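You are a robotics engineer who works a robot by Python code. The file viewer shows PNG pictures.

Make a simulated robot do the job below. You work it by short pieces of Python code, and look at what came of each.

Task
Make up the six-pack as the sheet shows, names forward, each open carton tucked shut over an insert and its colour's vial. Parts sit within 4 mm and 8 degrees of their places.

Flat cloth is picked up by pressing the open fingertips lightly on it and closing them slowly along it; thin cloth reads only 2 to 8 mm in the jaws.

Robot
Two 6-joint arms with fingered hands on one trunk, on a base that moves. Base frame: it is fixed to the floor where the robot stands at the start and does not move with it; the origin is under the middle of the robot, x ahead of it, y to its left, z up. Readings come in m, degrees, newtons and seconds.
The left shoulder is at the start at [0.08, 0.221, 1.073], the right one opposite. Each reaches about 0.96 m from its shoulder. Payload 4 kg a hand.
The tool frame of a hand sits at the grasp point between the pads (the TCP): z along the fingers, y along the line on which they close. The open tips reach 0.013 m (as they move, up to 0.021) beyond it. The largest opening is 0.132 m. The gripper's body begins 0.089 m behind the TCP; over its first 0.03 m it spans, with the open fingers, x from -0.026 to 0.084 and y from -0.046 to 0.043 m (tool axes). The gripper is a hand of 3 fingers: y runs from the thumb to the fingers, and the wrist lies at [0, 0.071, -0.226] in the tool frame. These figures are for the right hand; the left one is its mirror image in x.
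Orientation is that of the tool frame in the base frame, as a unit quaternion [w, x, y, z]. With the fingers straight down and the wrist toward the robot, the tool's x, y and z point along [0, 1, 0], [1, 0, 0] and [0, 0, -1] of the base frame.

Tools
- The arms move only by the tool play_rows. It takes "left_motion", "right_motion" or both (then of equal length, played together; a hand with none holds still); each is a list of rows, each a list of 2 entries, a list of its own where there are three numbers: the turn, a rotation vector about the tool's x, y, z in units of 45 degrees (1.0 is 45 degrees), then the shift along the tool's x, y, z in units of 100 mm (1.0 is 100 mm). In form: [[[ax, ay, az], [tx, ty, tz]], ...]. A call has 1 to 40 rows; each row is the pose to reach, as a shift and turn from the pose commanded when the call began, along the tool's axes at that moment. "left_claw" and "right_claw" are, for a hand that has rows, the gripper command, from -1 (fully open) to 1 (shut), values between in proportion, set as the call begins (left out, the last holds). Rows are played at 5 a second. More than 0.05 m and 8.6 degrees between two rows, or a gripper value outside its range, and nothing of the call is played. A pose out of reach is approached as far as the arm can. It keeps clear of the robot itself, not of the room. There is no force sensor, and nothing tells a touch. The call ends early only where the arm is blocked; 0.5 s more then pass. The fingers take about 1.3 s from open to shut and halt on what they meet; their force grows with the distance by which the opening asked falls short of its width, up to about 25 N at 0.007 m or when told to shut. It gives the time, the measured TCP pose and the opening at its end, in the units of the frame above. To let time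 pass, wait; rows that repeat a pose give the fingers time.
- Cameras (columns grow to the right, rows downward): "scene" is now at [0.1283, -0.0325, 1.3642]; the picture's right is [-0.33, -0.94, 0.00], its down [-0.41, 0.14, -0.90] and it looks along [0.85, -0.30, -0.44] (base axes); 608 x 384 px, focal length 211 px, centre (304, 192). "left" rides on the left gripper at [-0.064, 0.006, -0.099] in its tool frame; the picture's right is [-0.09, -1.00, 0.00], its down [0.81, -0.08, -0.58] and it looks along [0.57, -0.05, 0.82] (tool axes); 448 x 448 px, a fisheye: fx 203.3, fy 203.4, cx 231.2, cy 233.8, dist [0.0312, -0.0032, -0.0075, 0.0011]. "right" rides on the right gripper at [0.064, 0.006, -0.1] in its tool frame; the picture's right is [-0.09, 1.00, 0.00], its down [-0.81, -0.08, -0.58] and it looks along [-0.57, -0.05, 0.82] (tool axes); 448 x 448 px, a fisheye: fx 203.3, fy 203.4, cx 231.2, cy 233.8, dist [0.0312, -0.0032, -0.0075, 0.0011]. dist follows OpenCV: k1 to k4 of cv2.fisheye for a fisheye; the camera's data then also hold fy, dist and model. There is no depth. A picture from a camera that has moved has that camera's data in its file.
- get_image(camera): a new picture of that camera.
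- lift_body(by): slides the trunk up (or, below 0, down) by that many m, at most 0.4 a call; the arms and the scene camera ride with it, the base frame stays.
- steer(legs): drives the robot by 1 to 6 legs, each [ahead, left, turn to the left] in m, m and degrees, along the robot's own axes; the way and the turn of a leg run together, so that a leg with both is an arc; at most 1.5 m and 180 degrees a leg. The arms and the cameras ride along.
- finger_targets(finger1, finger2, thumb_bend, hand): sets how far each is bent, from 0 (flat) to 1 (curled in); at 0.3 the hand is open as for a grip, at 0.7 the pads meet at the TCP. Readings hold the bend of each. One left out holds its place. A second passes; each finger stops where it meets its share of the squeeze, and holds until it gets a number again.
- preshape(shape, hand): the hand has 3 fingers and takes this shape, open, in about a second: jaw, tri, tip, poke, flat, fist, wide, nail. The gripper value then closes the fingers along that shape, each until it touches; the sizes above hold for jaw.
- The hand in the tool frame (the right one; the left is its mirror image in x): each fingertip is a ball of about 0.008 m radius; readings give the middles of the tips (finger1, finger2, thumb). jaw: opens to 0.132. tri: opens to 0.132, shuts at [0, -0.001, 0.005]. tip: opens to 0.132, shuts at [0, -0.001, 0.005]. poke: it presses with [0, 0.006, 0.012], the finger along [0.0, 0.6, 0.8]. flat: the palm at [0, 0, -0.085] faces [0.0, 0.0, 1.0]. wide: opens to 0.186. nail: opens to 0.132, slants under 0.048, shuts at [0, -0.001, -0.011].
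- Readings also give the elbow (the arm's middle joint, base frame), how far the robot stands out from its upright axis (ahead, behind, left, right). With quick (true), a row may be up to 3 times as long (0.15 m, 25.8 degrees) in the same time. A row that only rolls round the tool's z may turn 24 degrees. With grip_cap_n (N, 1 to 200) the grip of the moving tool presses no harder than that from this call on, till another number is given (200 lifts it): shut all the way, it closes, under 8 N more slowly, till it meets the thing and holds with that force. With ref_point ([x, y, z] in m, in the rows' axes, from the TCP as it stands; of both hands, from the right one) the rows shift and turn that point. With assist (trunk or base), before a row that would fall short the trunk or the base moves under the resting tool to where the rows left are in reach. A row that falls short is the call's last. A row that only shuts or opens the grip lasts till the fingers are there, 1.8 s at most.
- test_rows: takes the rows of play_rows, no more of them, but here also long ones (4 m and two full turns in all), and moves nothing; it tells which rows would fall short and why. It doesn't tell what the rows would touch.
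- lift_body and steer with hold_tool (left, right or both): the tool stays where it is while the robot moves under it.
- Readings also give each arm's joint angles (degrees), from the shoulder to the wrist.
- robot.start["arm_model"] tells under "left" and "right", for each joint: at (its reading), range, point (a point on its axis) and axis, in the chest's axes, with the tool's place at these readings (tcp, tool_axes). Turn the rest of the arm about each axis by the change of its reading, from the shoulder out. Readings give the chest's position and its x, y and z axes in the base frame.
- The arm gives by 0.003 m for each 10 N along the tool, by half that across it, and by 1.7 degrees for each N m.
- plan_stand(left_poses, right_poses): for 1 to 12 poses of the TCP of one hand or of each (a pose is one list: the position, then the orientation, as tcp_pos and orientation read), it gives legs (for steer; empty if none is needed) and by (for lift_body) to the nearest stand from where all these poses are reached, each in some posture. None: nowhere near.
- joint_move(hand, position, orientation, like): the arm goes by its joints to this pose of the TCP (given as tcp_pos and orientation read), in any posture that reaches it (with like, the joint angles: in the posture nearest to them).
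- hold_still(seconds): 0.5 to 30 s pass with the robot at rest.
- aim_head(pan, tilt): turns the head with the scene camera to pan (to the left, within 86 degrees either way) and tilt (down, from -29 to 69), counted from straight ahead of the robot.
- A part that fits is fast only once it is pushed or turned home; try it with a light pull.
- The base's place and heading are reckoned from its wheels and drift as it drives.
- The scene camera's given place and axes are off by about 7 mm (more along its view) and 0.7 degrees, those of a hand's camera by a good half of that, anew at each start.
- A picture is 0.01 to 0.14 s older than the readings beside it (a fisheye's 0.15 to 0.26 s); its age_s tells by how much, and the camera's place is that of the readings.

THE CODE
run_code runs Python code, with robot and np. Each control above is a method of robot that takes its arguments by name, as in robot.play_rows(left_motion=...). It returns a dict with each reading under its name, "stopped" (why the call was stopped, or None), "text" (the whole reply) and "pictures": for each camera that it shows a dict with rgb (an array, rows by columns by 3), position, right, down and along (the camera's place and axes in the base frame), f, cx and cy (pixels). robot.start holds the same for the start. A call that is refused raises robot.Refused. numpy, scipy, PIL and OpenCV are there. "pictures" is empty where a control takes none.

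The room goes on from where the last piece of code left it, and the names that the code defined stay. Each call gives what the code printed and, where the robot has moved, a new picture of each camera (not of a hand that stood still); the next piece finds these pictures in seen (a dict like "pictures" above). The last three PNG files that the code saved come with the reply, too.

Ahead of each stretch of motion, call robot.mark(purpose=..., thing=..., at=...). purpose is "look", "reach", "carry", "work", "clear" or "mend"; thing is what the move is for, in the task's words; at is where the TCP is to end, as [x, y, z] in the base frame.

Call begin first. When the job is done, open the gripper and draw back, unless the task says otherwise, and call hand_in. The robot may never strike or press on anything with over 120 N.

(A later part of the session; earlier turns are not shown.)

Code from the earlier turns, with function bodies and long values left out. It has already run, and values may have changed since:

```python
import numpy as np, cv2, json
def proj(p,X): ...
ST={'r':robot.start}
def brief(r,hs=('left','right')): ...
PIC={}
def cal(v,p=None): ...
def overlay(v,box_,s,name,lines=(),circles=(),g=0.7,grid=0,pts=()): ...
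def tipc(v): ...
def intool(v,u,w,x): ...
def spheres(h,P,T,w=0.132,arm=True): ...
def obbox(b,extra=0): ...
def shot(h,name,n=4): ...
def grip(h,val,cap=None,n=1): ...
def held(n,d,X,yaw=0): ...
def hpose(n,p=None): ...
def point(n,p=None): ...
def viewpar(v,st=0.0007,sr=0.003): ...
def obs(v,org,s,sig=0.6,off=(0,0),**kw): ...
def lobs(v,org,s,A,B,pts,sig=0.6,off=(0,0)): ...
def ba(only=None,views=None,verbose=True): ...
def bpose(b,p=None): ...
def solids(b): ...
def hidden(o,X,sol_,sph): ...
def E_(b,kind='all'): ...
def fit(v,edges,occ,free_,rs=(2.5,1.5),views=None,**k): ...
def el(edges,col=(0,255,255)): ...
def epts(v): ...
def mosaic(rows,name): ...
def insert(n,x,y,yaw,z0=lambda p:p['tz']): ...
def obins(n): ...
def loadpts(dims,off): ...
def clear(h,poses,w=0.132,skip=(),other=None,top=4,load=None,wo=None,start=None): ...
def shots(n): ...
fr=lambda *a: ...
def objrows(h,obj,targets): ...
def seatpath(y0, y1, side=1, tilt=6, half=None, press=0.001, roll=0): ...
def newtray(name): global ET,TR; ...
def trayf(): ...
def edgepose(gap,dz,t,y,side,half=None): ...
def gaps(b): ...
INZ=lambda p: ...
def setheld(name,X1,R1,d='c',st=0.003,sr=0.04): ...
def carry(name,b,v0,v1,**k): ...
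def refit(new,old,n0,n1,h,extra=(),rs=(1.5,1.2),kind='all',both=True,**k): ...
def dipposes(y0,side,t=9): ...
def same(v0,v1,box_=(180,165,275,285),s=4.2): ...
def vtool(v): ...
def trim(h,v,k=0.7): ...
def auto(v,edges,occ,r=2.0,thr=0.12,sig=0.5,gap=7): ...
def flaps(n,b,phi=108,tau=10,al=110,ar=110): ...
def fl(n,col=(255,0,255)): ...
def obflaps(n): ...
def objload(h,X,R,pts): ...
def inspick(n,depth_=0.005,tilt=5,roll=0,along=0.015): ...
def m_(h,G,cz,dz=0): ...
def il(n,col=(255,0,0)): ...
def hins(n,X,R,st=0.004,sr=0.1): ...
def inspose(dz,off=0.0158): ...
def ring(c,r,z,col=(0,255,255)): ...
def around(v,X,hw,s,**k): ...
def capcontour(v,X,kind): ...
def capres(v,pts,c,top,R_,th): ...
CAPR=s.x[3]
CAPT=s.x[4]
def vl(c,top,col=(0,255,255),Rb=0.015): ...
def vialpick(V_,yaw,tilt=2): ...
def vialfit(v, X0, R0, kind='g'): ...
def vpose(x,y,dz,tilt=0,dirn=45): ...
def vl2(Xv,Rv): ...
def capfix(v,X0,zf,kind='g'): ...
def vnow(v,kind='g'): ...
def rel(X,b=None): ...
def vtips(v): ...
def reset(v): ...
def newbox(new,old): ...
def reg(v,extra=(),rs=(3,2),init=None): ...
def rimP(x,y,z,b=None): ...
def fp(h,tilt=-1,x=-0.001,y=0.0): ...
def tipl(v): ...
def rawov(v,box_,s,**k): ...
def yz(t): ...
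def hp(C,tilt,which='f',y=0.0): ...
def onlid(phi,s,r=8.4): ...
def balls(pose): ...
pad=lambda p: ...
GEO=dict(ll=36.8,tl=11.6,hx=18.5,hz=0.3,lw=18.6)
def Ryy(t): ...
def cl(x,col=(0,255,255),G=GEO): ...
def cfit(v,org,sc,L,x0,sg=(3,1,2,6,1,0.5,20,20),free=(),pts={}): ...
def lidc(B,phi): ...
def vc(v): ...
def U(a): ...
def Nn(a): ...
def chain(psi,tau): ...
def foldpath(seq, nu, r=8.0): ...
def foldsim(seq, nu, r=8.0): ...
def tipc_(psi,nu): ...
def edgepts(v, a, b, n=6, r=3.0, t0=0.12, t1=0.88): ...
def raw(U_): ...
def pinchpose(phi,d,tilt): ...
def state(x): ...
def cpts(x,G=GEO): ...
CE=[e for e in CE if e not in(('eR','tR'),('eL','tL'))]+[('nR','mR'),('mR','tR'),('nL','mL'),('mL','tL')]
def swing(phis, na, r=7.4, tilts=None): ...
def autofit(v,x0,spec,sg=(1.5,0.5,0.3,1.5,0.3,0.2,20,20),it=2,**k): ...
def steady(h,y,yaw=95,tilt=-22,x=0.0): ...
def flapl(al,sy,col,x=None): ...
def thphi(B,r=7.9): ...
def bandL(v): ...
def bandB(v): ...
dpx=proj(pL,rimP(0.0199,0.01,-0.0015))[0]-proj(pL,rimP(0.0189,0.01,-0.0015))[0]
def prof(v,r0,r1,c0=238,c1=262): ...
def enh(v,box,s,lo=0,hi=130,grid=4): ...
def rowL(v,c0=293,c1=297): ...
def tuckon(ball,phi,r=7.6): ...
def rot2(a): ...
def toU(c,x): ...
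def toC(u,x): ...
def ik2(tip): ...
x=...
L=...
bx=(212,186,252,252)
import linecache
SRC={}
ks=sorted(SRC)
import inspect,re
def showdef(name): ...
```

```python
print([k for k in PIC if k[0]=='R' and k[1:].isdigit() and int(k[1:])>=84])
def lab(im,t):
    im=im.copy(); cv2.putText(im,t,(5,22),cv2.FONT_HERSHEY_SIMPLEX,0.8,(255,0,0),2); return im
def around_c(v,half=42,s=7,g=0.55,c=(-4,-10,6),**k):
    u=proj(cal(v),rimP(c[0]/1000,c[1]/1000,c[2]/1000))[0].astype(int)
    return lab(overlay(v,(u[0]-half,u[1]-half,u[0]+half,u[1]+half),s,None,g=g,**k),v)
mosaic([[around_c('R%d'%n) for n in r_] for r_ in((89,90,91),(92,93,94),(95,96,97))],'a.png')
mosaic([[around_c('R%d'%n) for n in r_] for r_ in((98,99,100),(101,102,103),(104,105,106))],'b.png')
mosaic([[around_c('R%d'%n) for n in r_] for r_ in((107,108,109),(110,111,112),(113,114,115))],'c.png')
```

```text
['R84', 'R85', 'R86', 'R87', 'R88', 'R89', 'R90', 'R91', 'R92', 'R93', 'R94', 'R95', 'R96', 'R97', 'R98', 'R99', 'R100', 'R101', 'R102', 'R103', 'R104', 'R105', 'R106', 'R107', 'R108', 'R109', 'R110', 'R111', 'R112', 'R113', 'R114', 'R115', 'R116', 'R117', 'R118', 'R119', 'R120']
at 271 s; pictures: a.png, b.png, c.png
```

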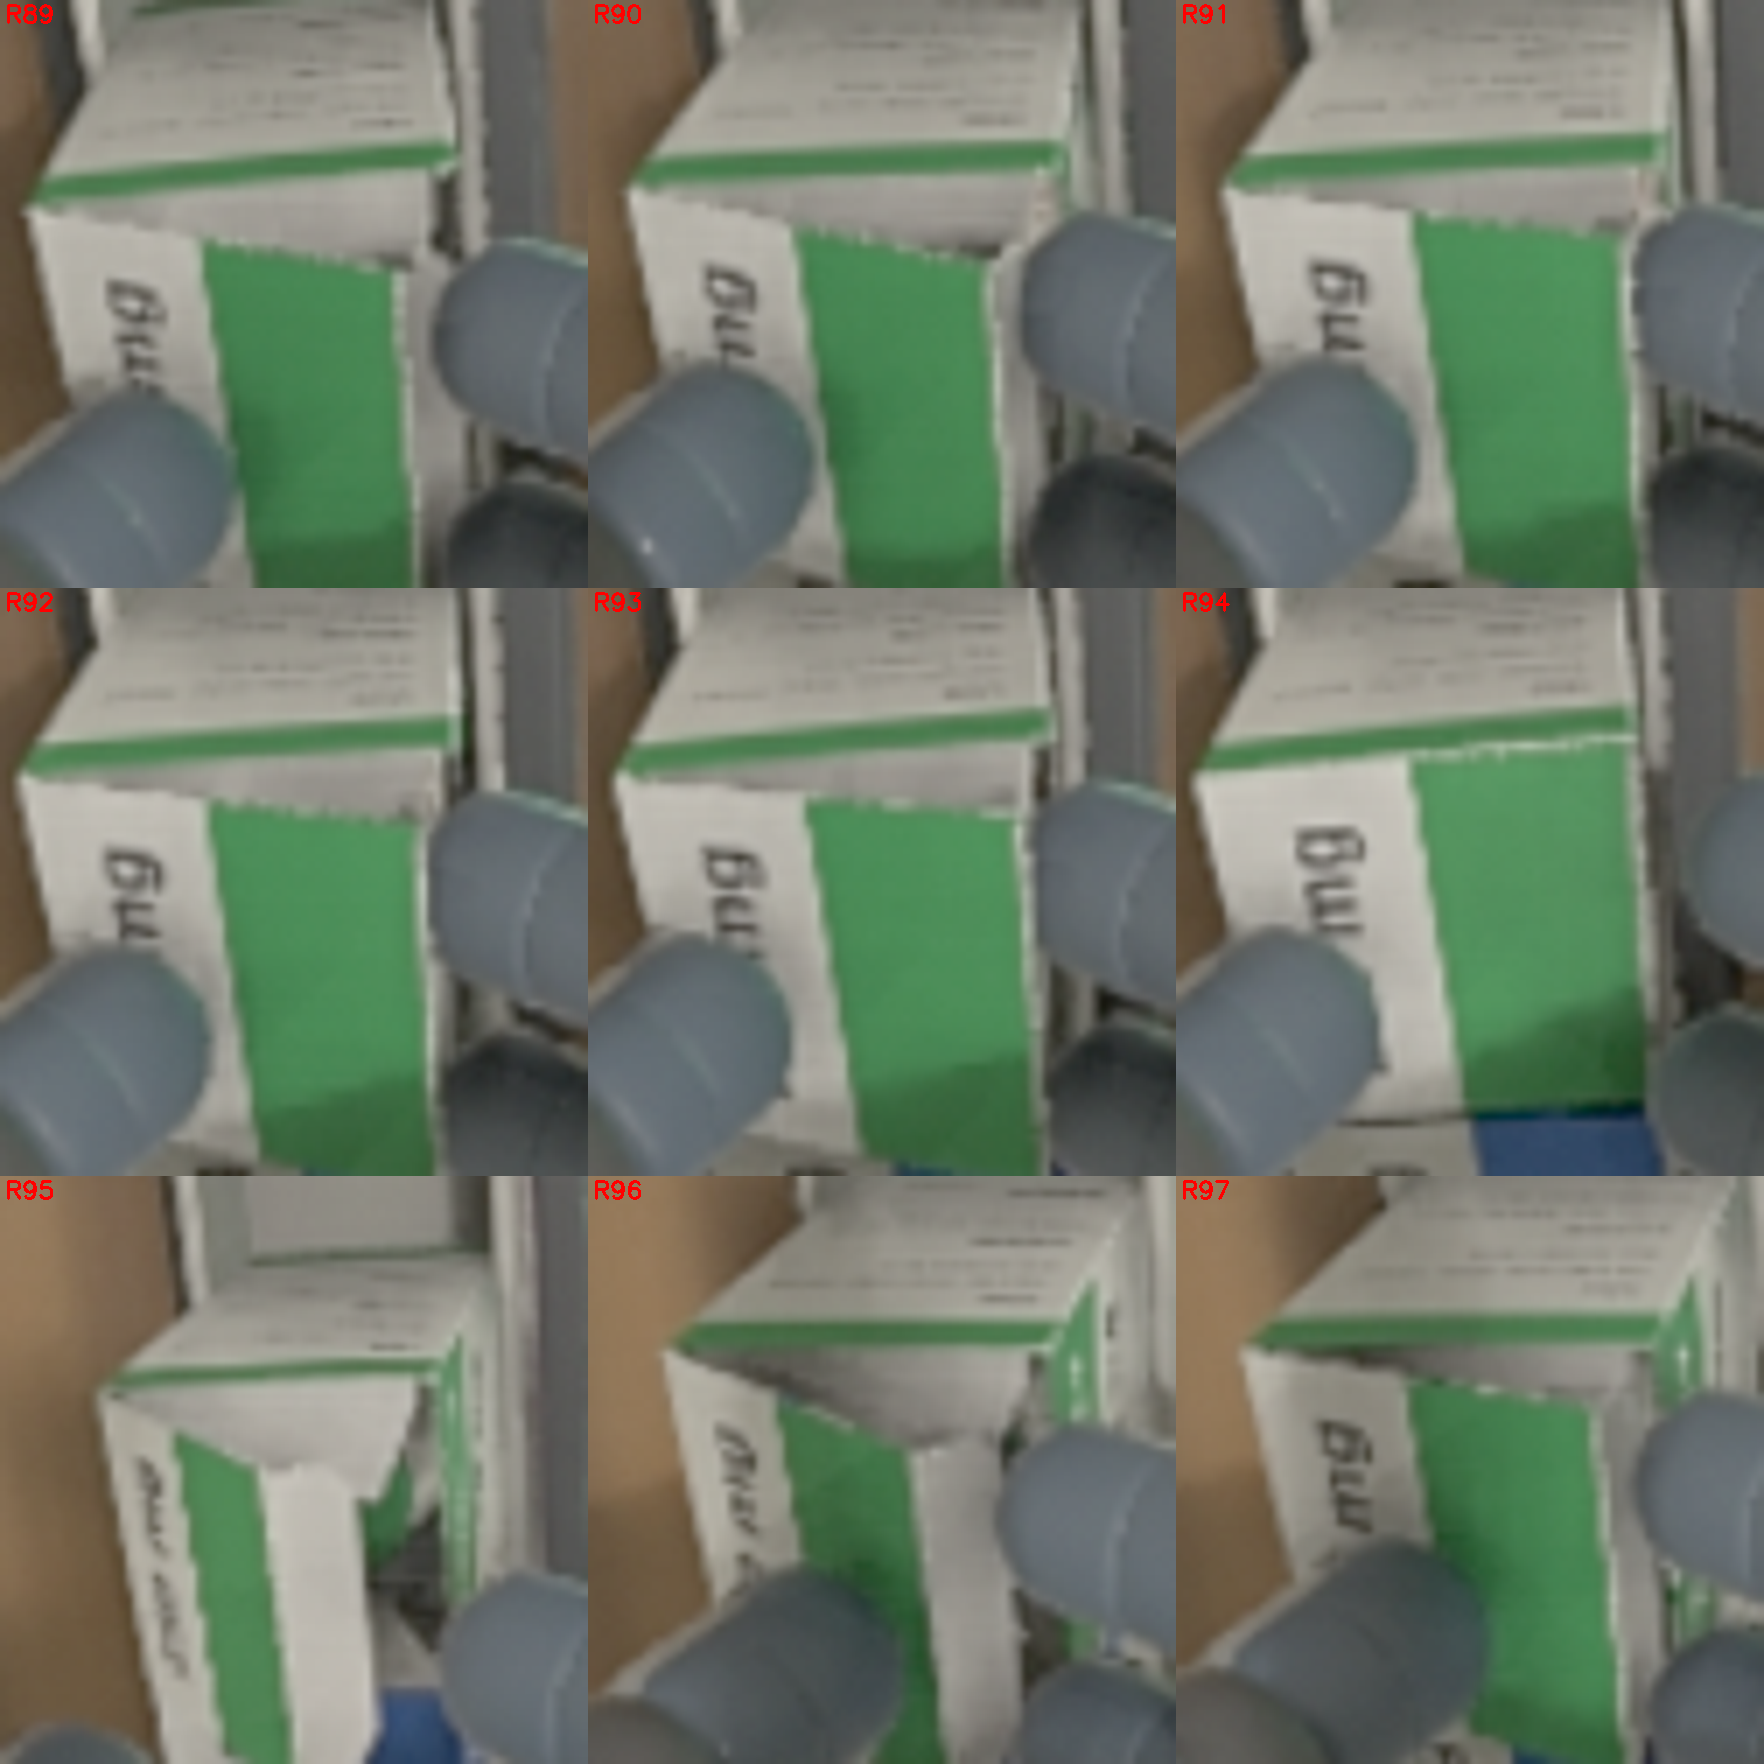

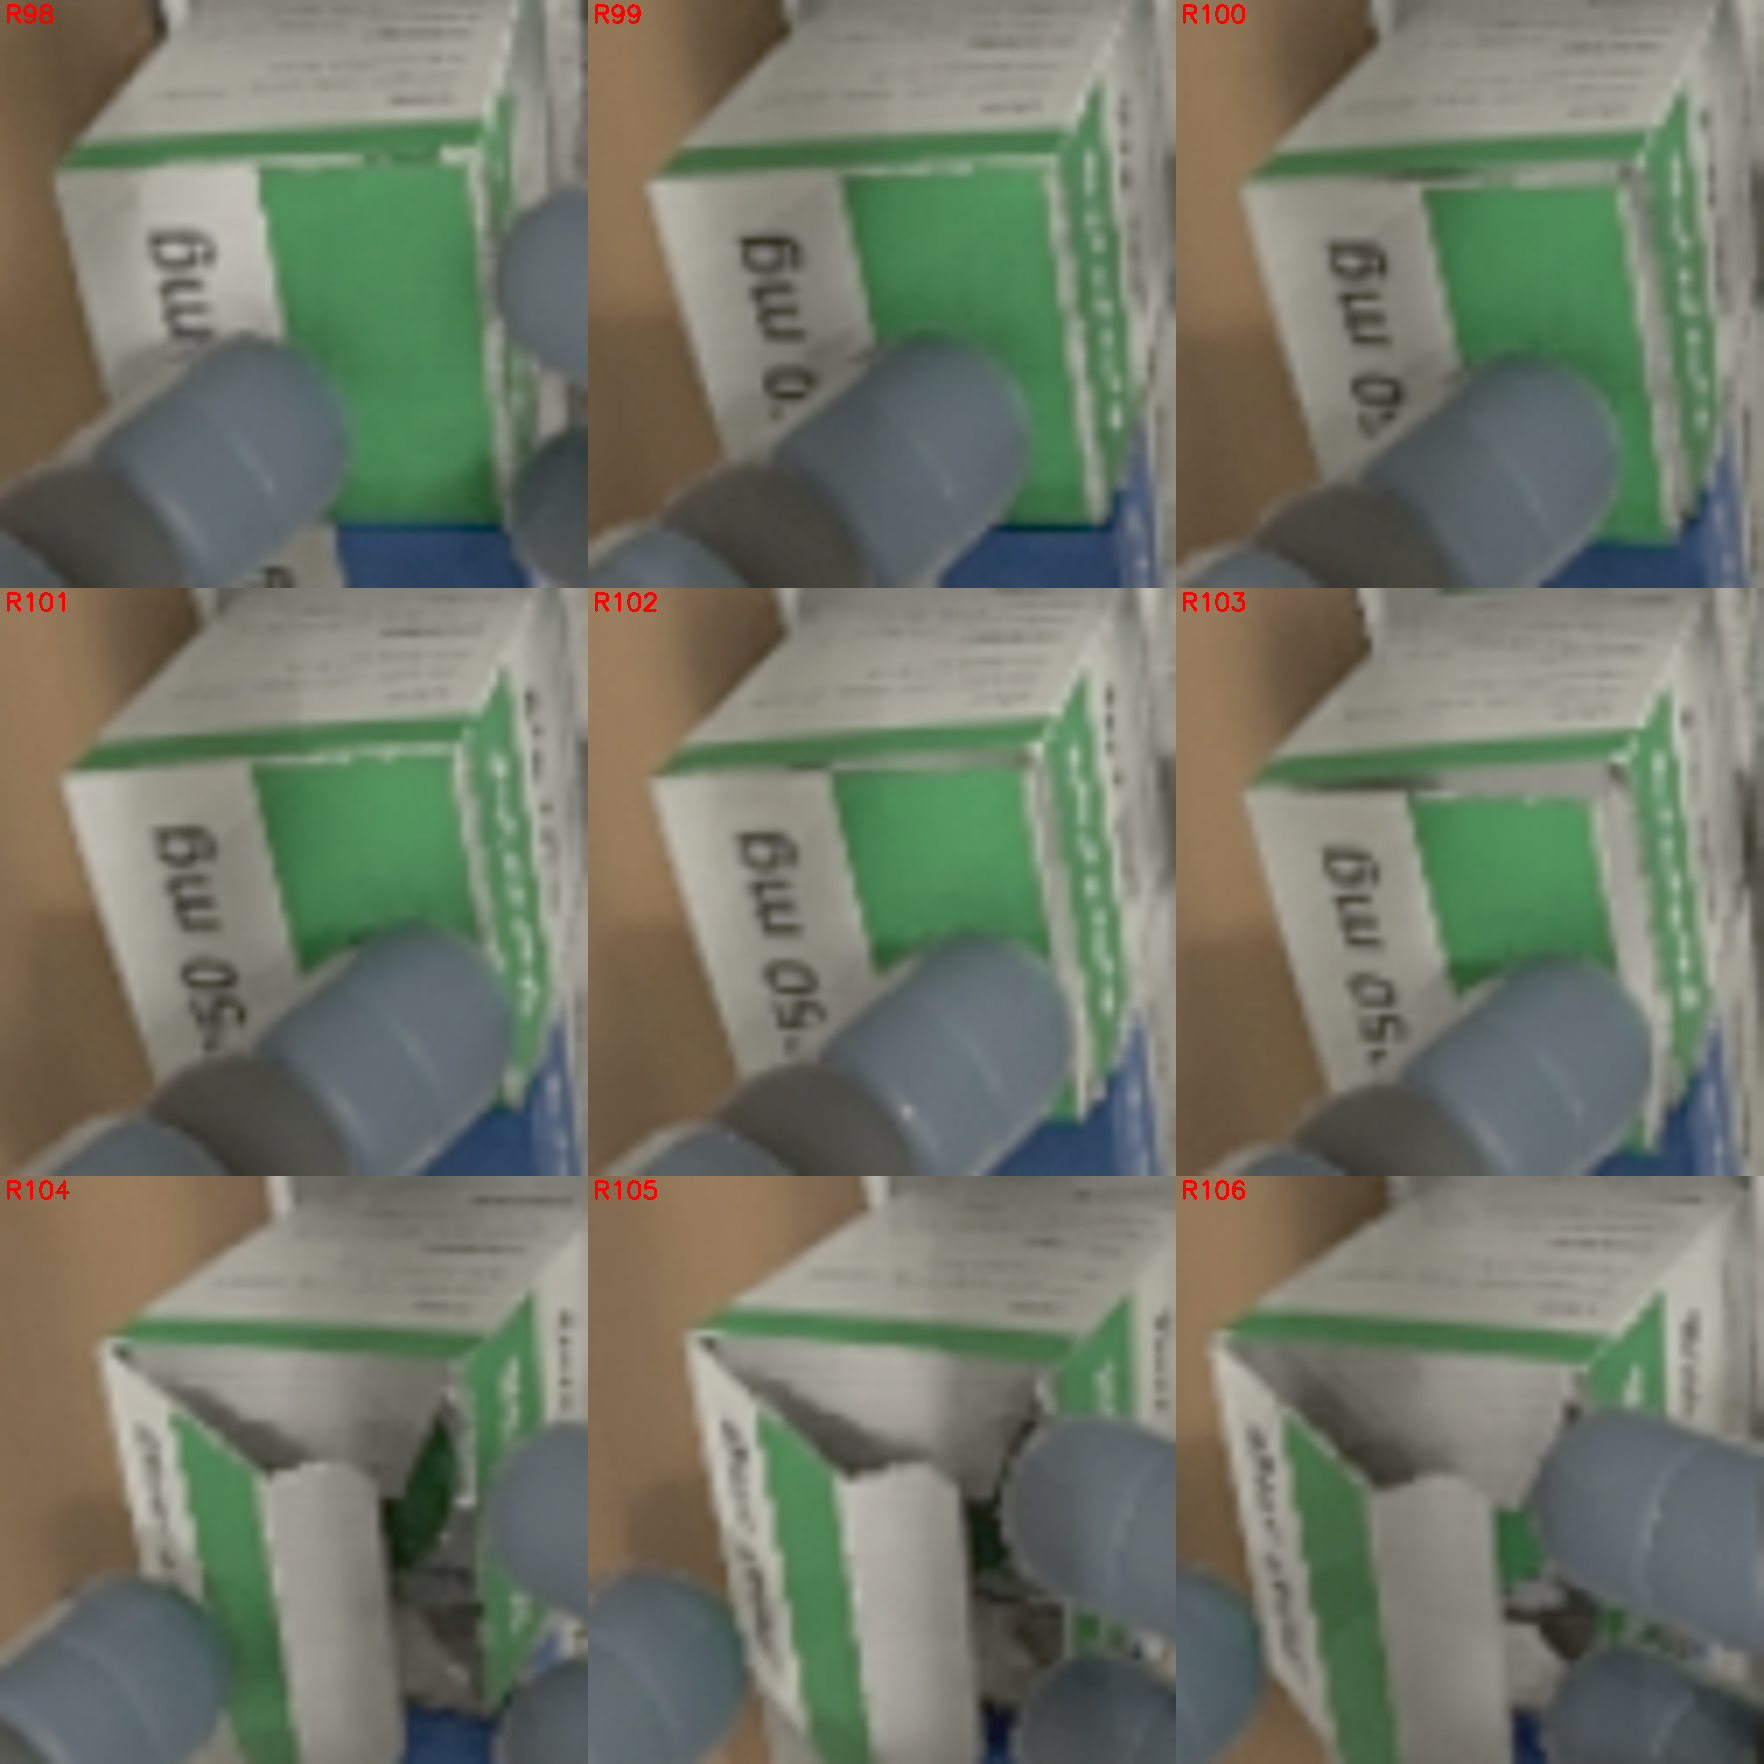

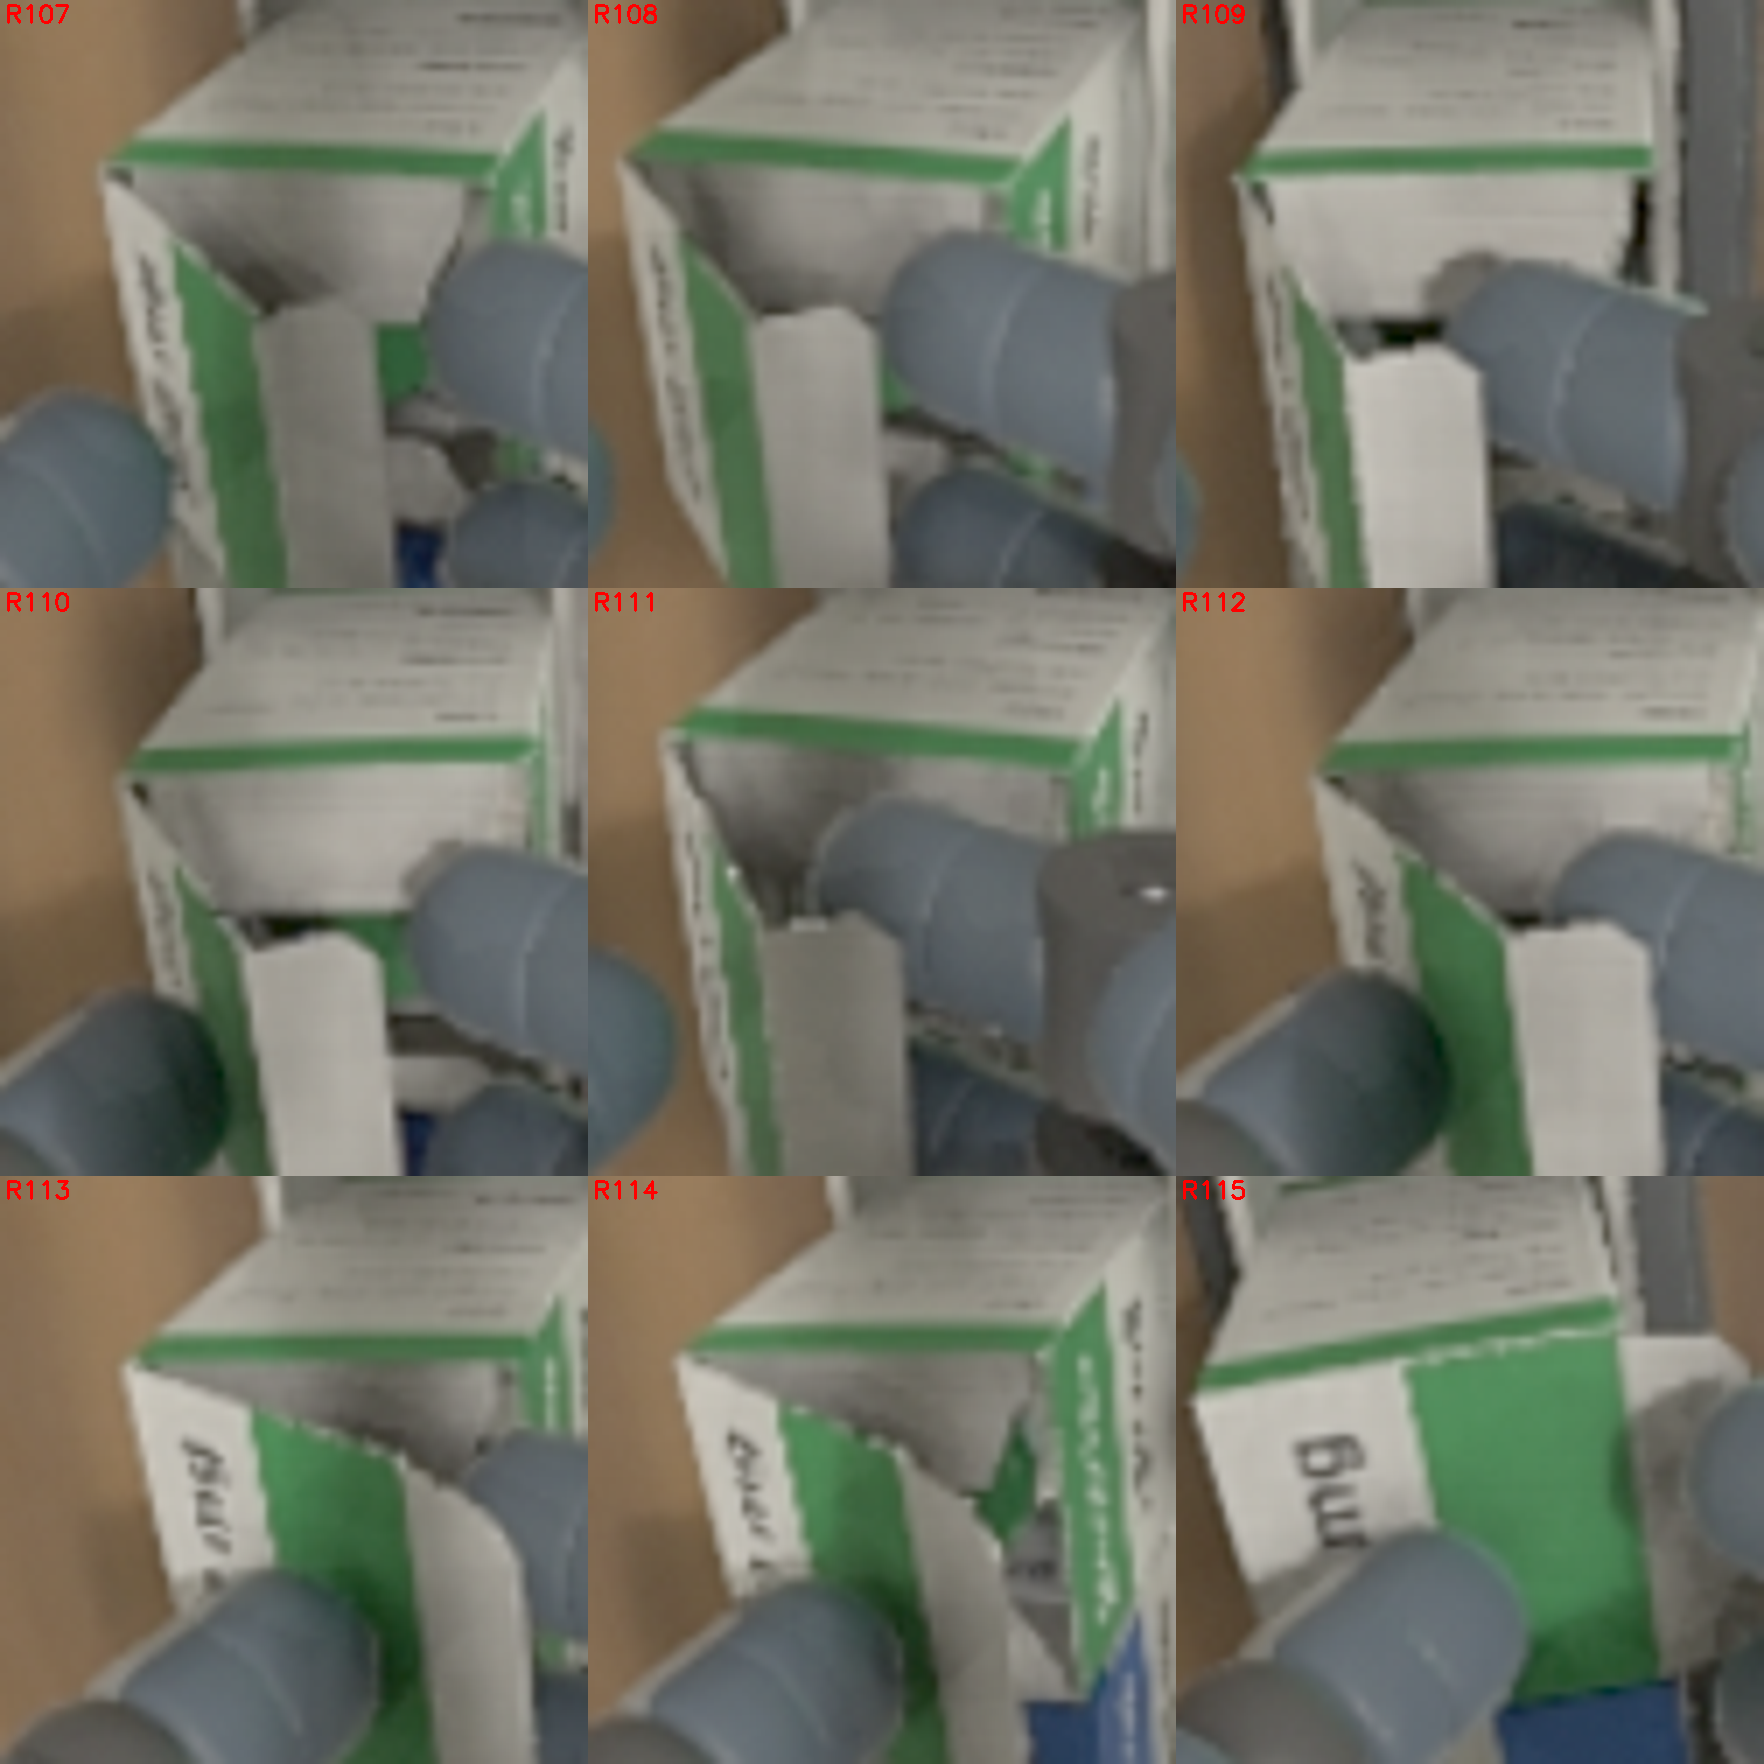

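```python
def ac(v,half=55,s=5,c=(5,-8,18)):
    try: return around_c(v,half,s,c=c)
    except Exception as e: return np.zeros((half*2*s,half*2*s,3),np.uint8)
mosaic([[ac('R%d'%n) for n in r_] for r_ in((62,63,64),(65,66,67),(68,69,70))],'a.png')
mosaic([[ac('R%d'%n) for n in r_] for r_ in((71,72,73),(74,75,76),(77,78,79))],'b.png')
mosaic([[ac('R%d'%n) for n in r_] for r_ in((80,81,82),(83,84,85),(86,87,88))],'c.png')
```

```text
at 271 s; pictures: a.png, b.png, c.png
```

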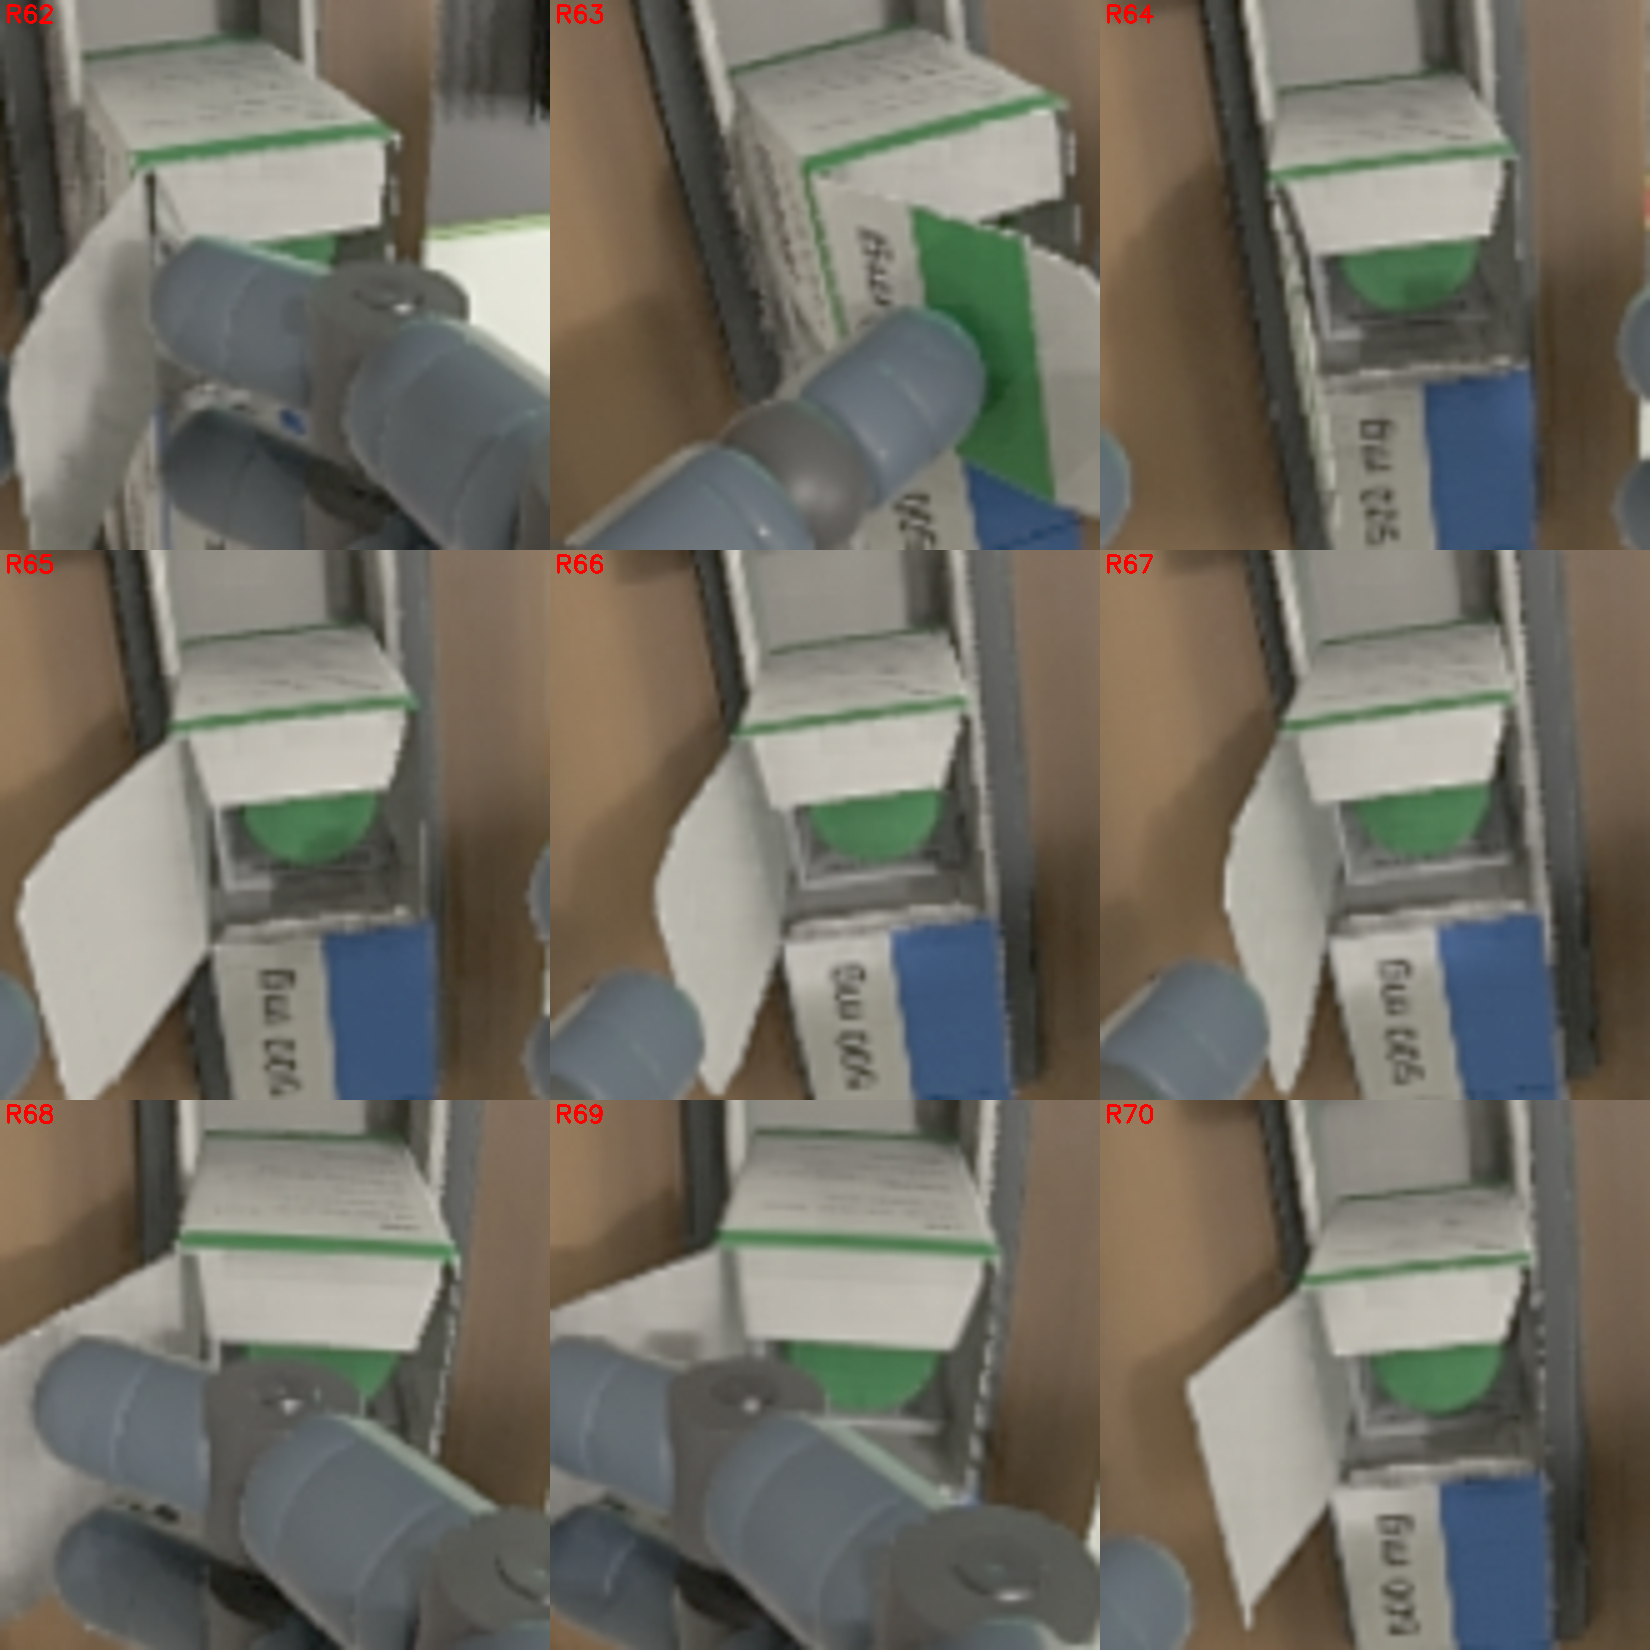

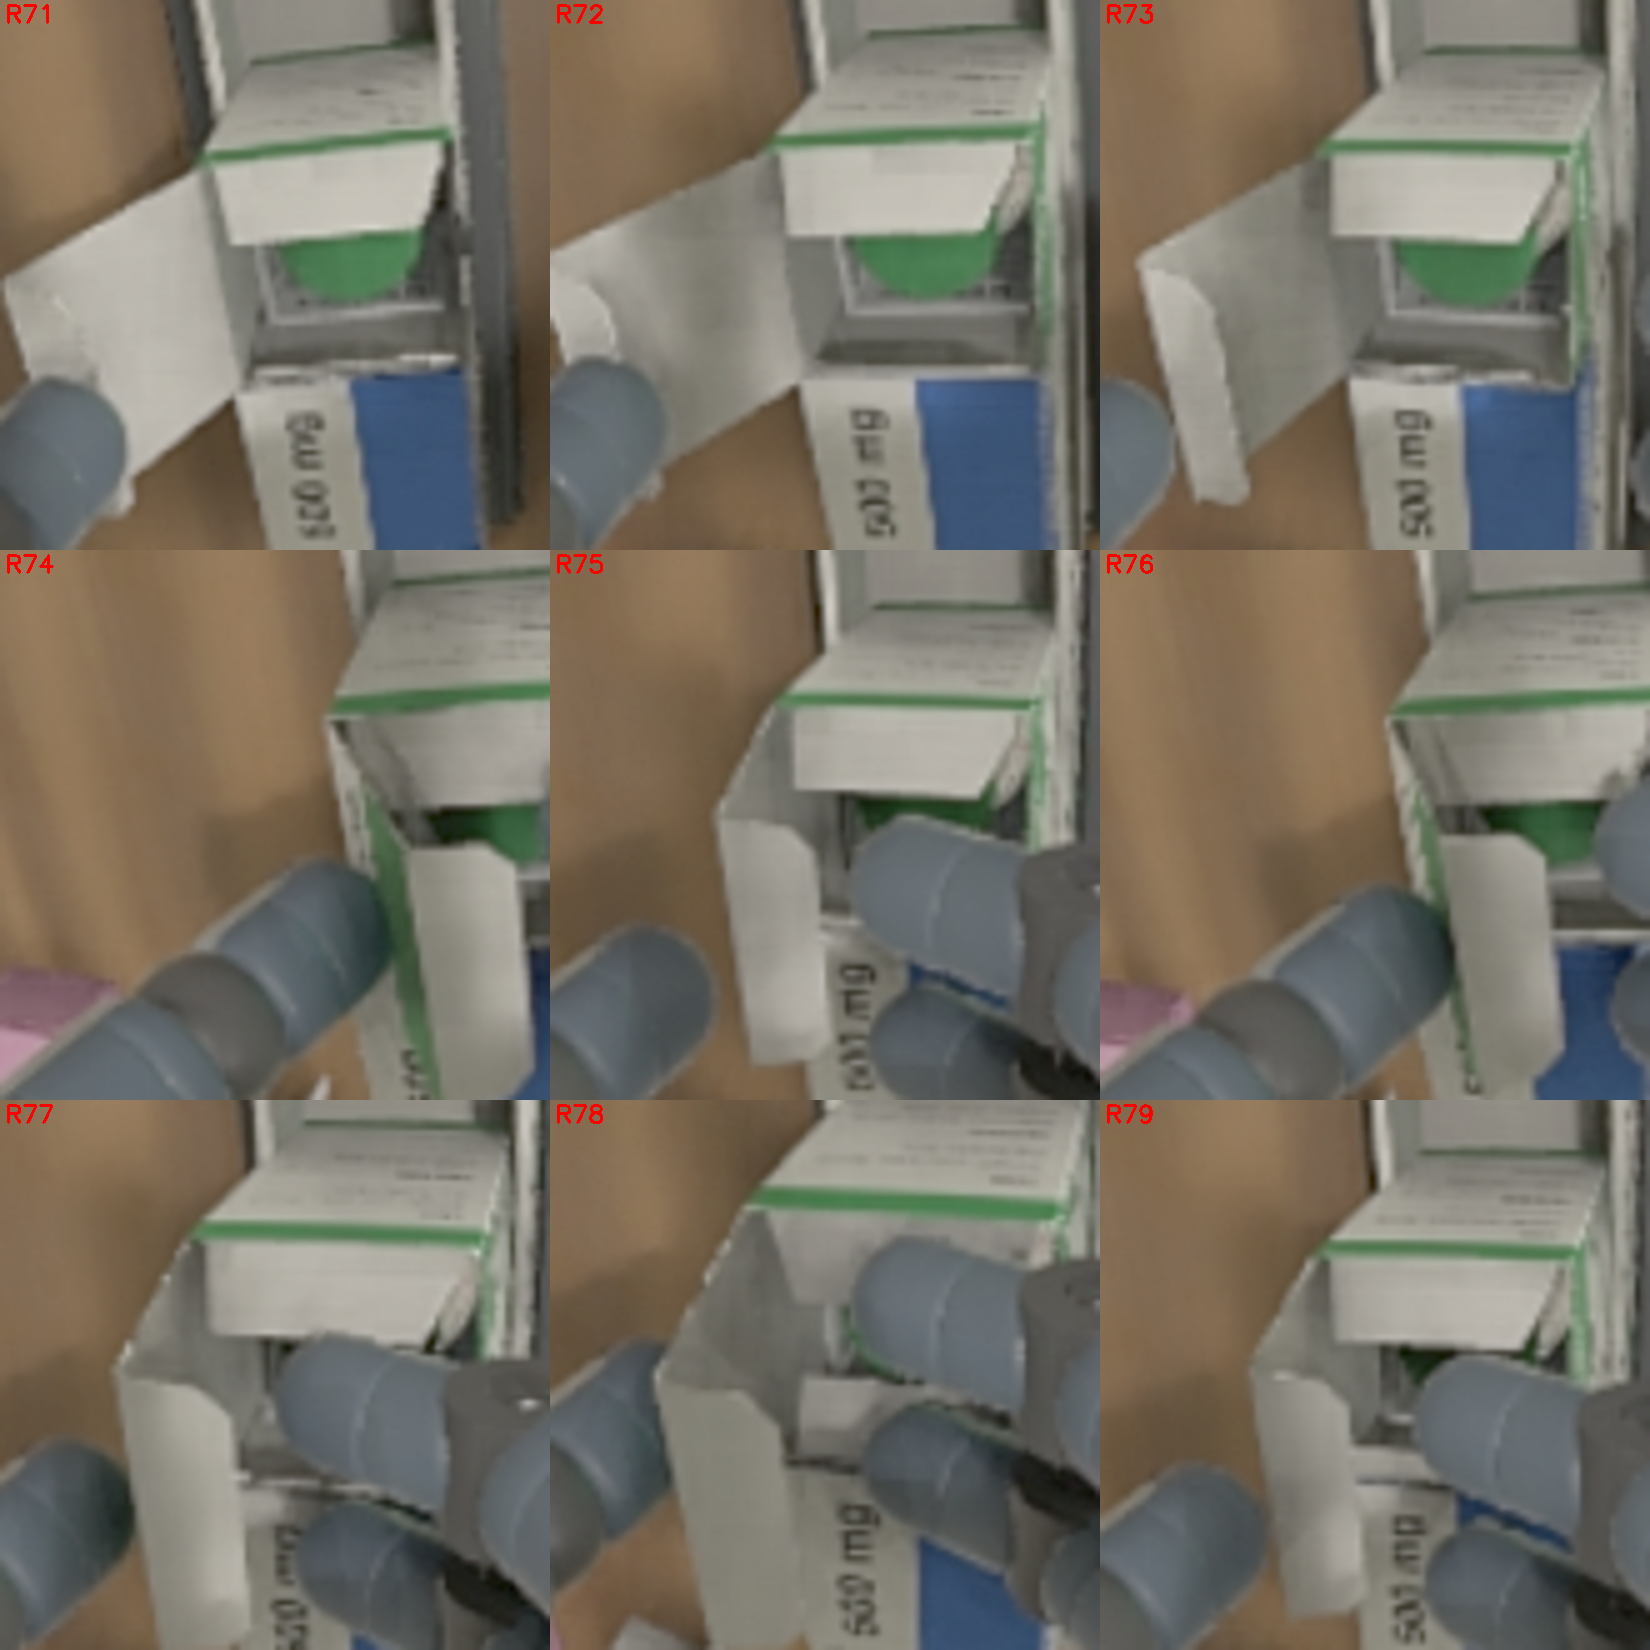

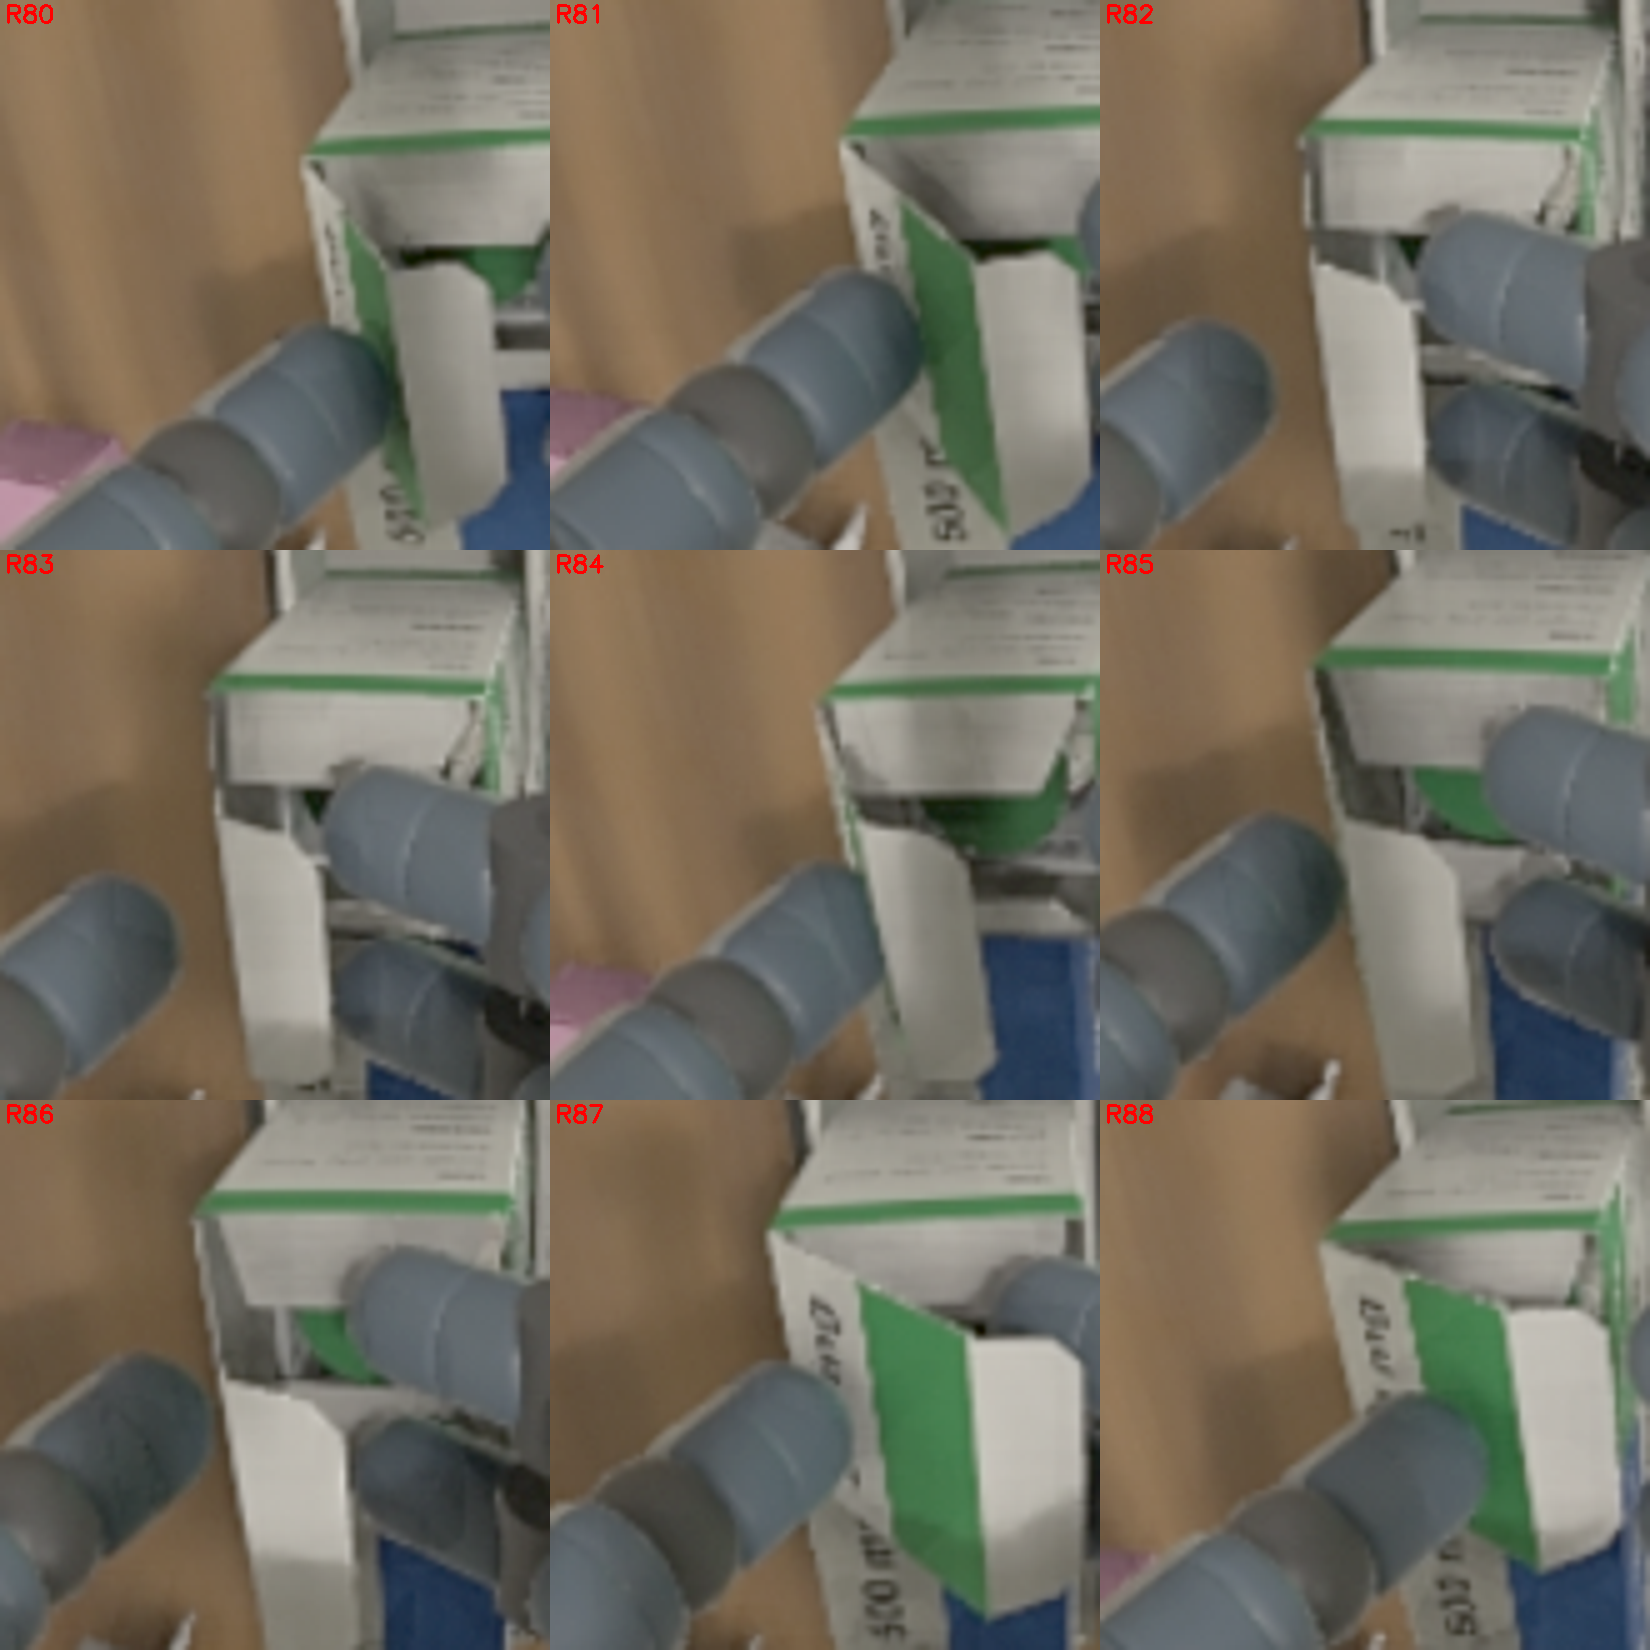

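```python
for n in range(113,121):
    v='R%d'%n; P,T=PIC[v]['tool'] if isinstance(PIC[v]['tool'],tuple) else (None,None)
    print(v,[rel(t).tolist() for t in vtips(v)],'cam',rel(cal(v)['position']), 'dx',round((bandL('L%d'%n)-bandL('L85'))/dpx[1],2))
brief(ST['r'],['right','left'])
showdef('vtips'); showdef('vtool'); showdef('brief'); showdef('shot'); showdef('_cp'); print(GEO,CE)
mosaic([[around_c('R%d'%n,40,7,c=(-14,-10,3)) for n in r_] for r_ in((115,116,117),(118,119,120))],'a.png')
mosaic([[lab(overlay('L%d'%n,(262,172,346,256),7,None,g=0.6),'L%d'%n) for n in r_] for r_ in((115,116,117),(118,119,120))],'b.png')
```

```text
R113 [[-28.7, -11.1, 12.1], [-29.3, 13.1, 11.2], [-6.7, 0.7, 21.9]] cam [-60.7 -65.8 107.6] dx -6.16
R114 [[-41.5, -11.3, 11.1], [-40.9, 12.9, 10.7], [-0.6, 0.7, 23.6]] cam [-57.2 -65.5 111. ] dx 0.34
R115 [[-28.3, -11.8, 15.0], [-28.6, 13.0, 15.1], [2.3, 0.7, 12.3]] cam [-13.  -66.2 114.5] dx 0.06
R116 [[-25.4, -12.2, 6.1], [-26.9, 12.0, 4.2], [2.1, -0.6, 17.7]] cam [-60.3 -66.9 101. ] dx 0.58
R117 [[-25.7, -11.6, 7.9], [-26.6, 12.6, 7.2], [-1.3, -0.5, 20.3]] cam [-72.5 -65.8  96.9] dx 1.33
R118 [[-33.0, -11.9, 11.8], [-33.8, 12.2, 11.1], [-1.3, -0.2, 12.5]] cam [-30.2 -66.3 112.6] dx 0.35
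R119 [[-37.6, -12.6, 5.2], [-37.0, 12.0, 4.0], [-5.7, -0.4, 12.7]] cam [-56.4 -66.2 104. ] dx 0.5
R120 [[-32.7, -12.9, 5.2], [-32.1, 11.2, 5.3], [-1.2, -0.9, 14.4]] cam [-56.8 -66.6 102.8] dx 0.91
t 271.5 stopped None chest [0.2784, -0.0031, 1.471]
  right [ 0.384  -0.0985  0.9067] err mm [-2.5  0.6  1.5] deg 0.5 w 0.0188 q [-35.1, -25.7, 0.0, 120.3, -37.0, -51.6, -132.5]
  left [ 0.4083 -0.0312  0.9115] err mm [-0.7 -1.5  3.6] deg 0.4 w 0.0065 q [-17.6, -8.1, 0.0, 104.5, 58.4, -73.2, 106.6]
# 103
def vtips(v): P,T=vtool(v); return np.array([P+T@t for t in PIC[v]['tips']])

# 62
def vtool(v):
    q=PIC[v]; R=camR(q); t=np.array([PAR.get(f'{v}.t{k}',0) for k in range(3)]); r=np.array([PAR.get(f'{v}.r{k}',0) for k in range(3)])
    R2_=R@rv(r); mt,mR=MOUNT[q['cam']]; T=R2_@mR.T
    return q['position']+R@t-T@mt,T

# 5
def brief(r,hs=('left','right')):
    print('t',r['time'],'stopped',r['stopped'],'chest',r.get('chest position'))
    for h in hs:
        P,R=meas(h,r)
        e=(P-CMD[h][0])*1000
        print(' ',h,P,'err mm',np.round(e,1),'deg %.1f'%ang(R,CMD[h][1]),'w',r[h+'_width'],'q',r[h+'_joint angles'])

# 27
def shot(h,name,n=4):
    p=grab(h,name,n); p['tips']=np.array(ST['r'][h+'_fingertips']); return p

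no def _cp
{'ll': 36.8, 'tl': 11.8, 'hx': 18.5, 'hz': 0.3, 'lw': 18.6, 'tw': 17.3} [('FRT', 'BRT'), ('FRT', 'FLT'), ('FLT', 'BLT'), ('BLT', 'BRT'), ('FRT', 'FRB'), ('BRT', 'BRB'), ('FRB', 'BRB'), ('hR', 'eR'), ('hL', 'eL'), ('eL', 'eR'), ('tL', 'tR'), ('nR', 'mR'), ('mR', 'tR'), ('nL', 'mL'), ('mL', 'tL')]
at 271 s; pictures: a.png, b.png
```

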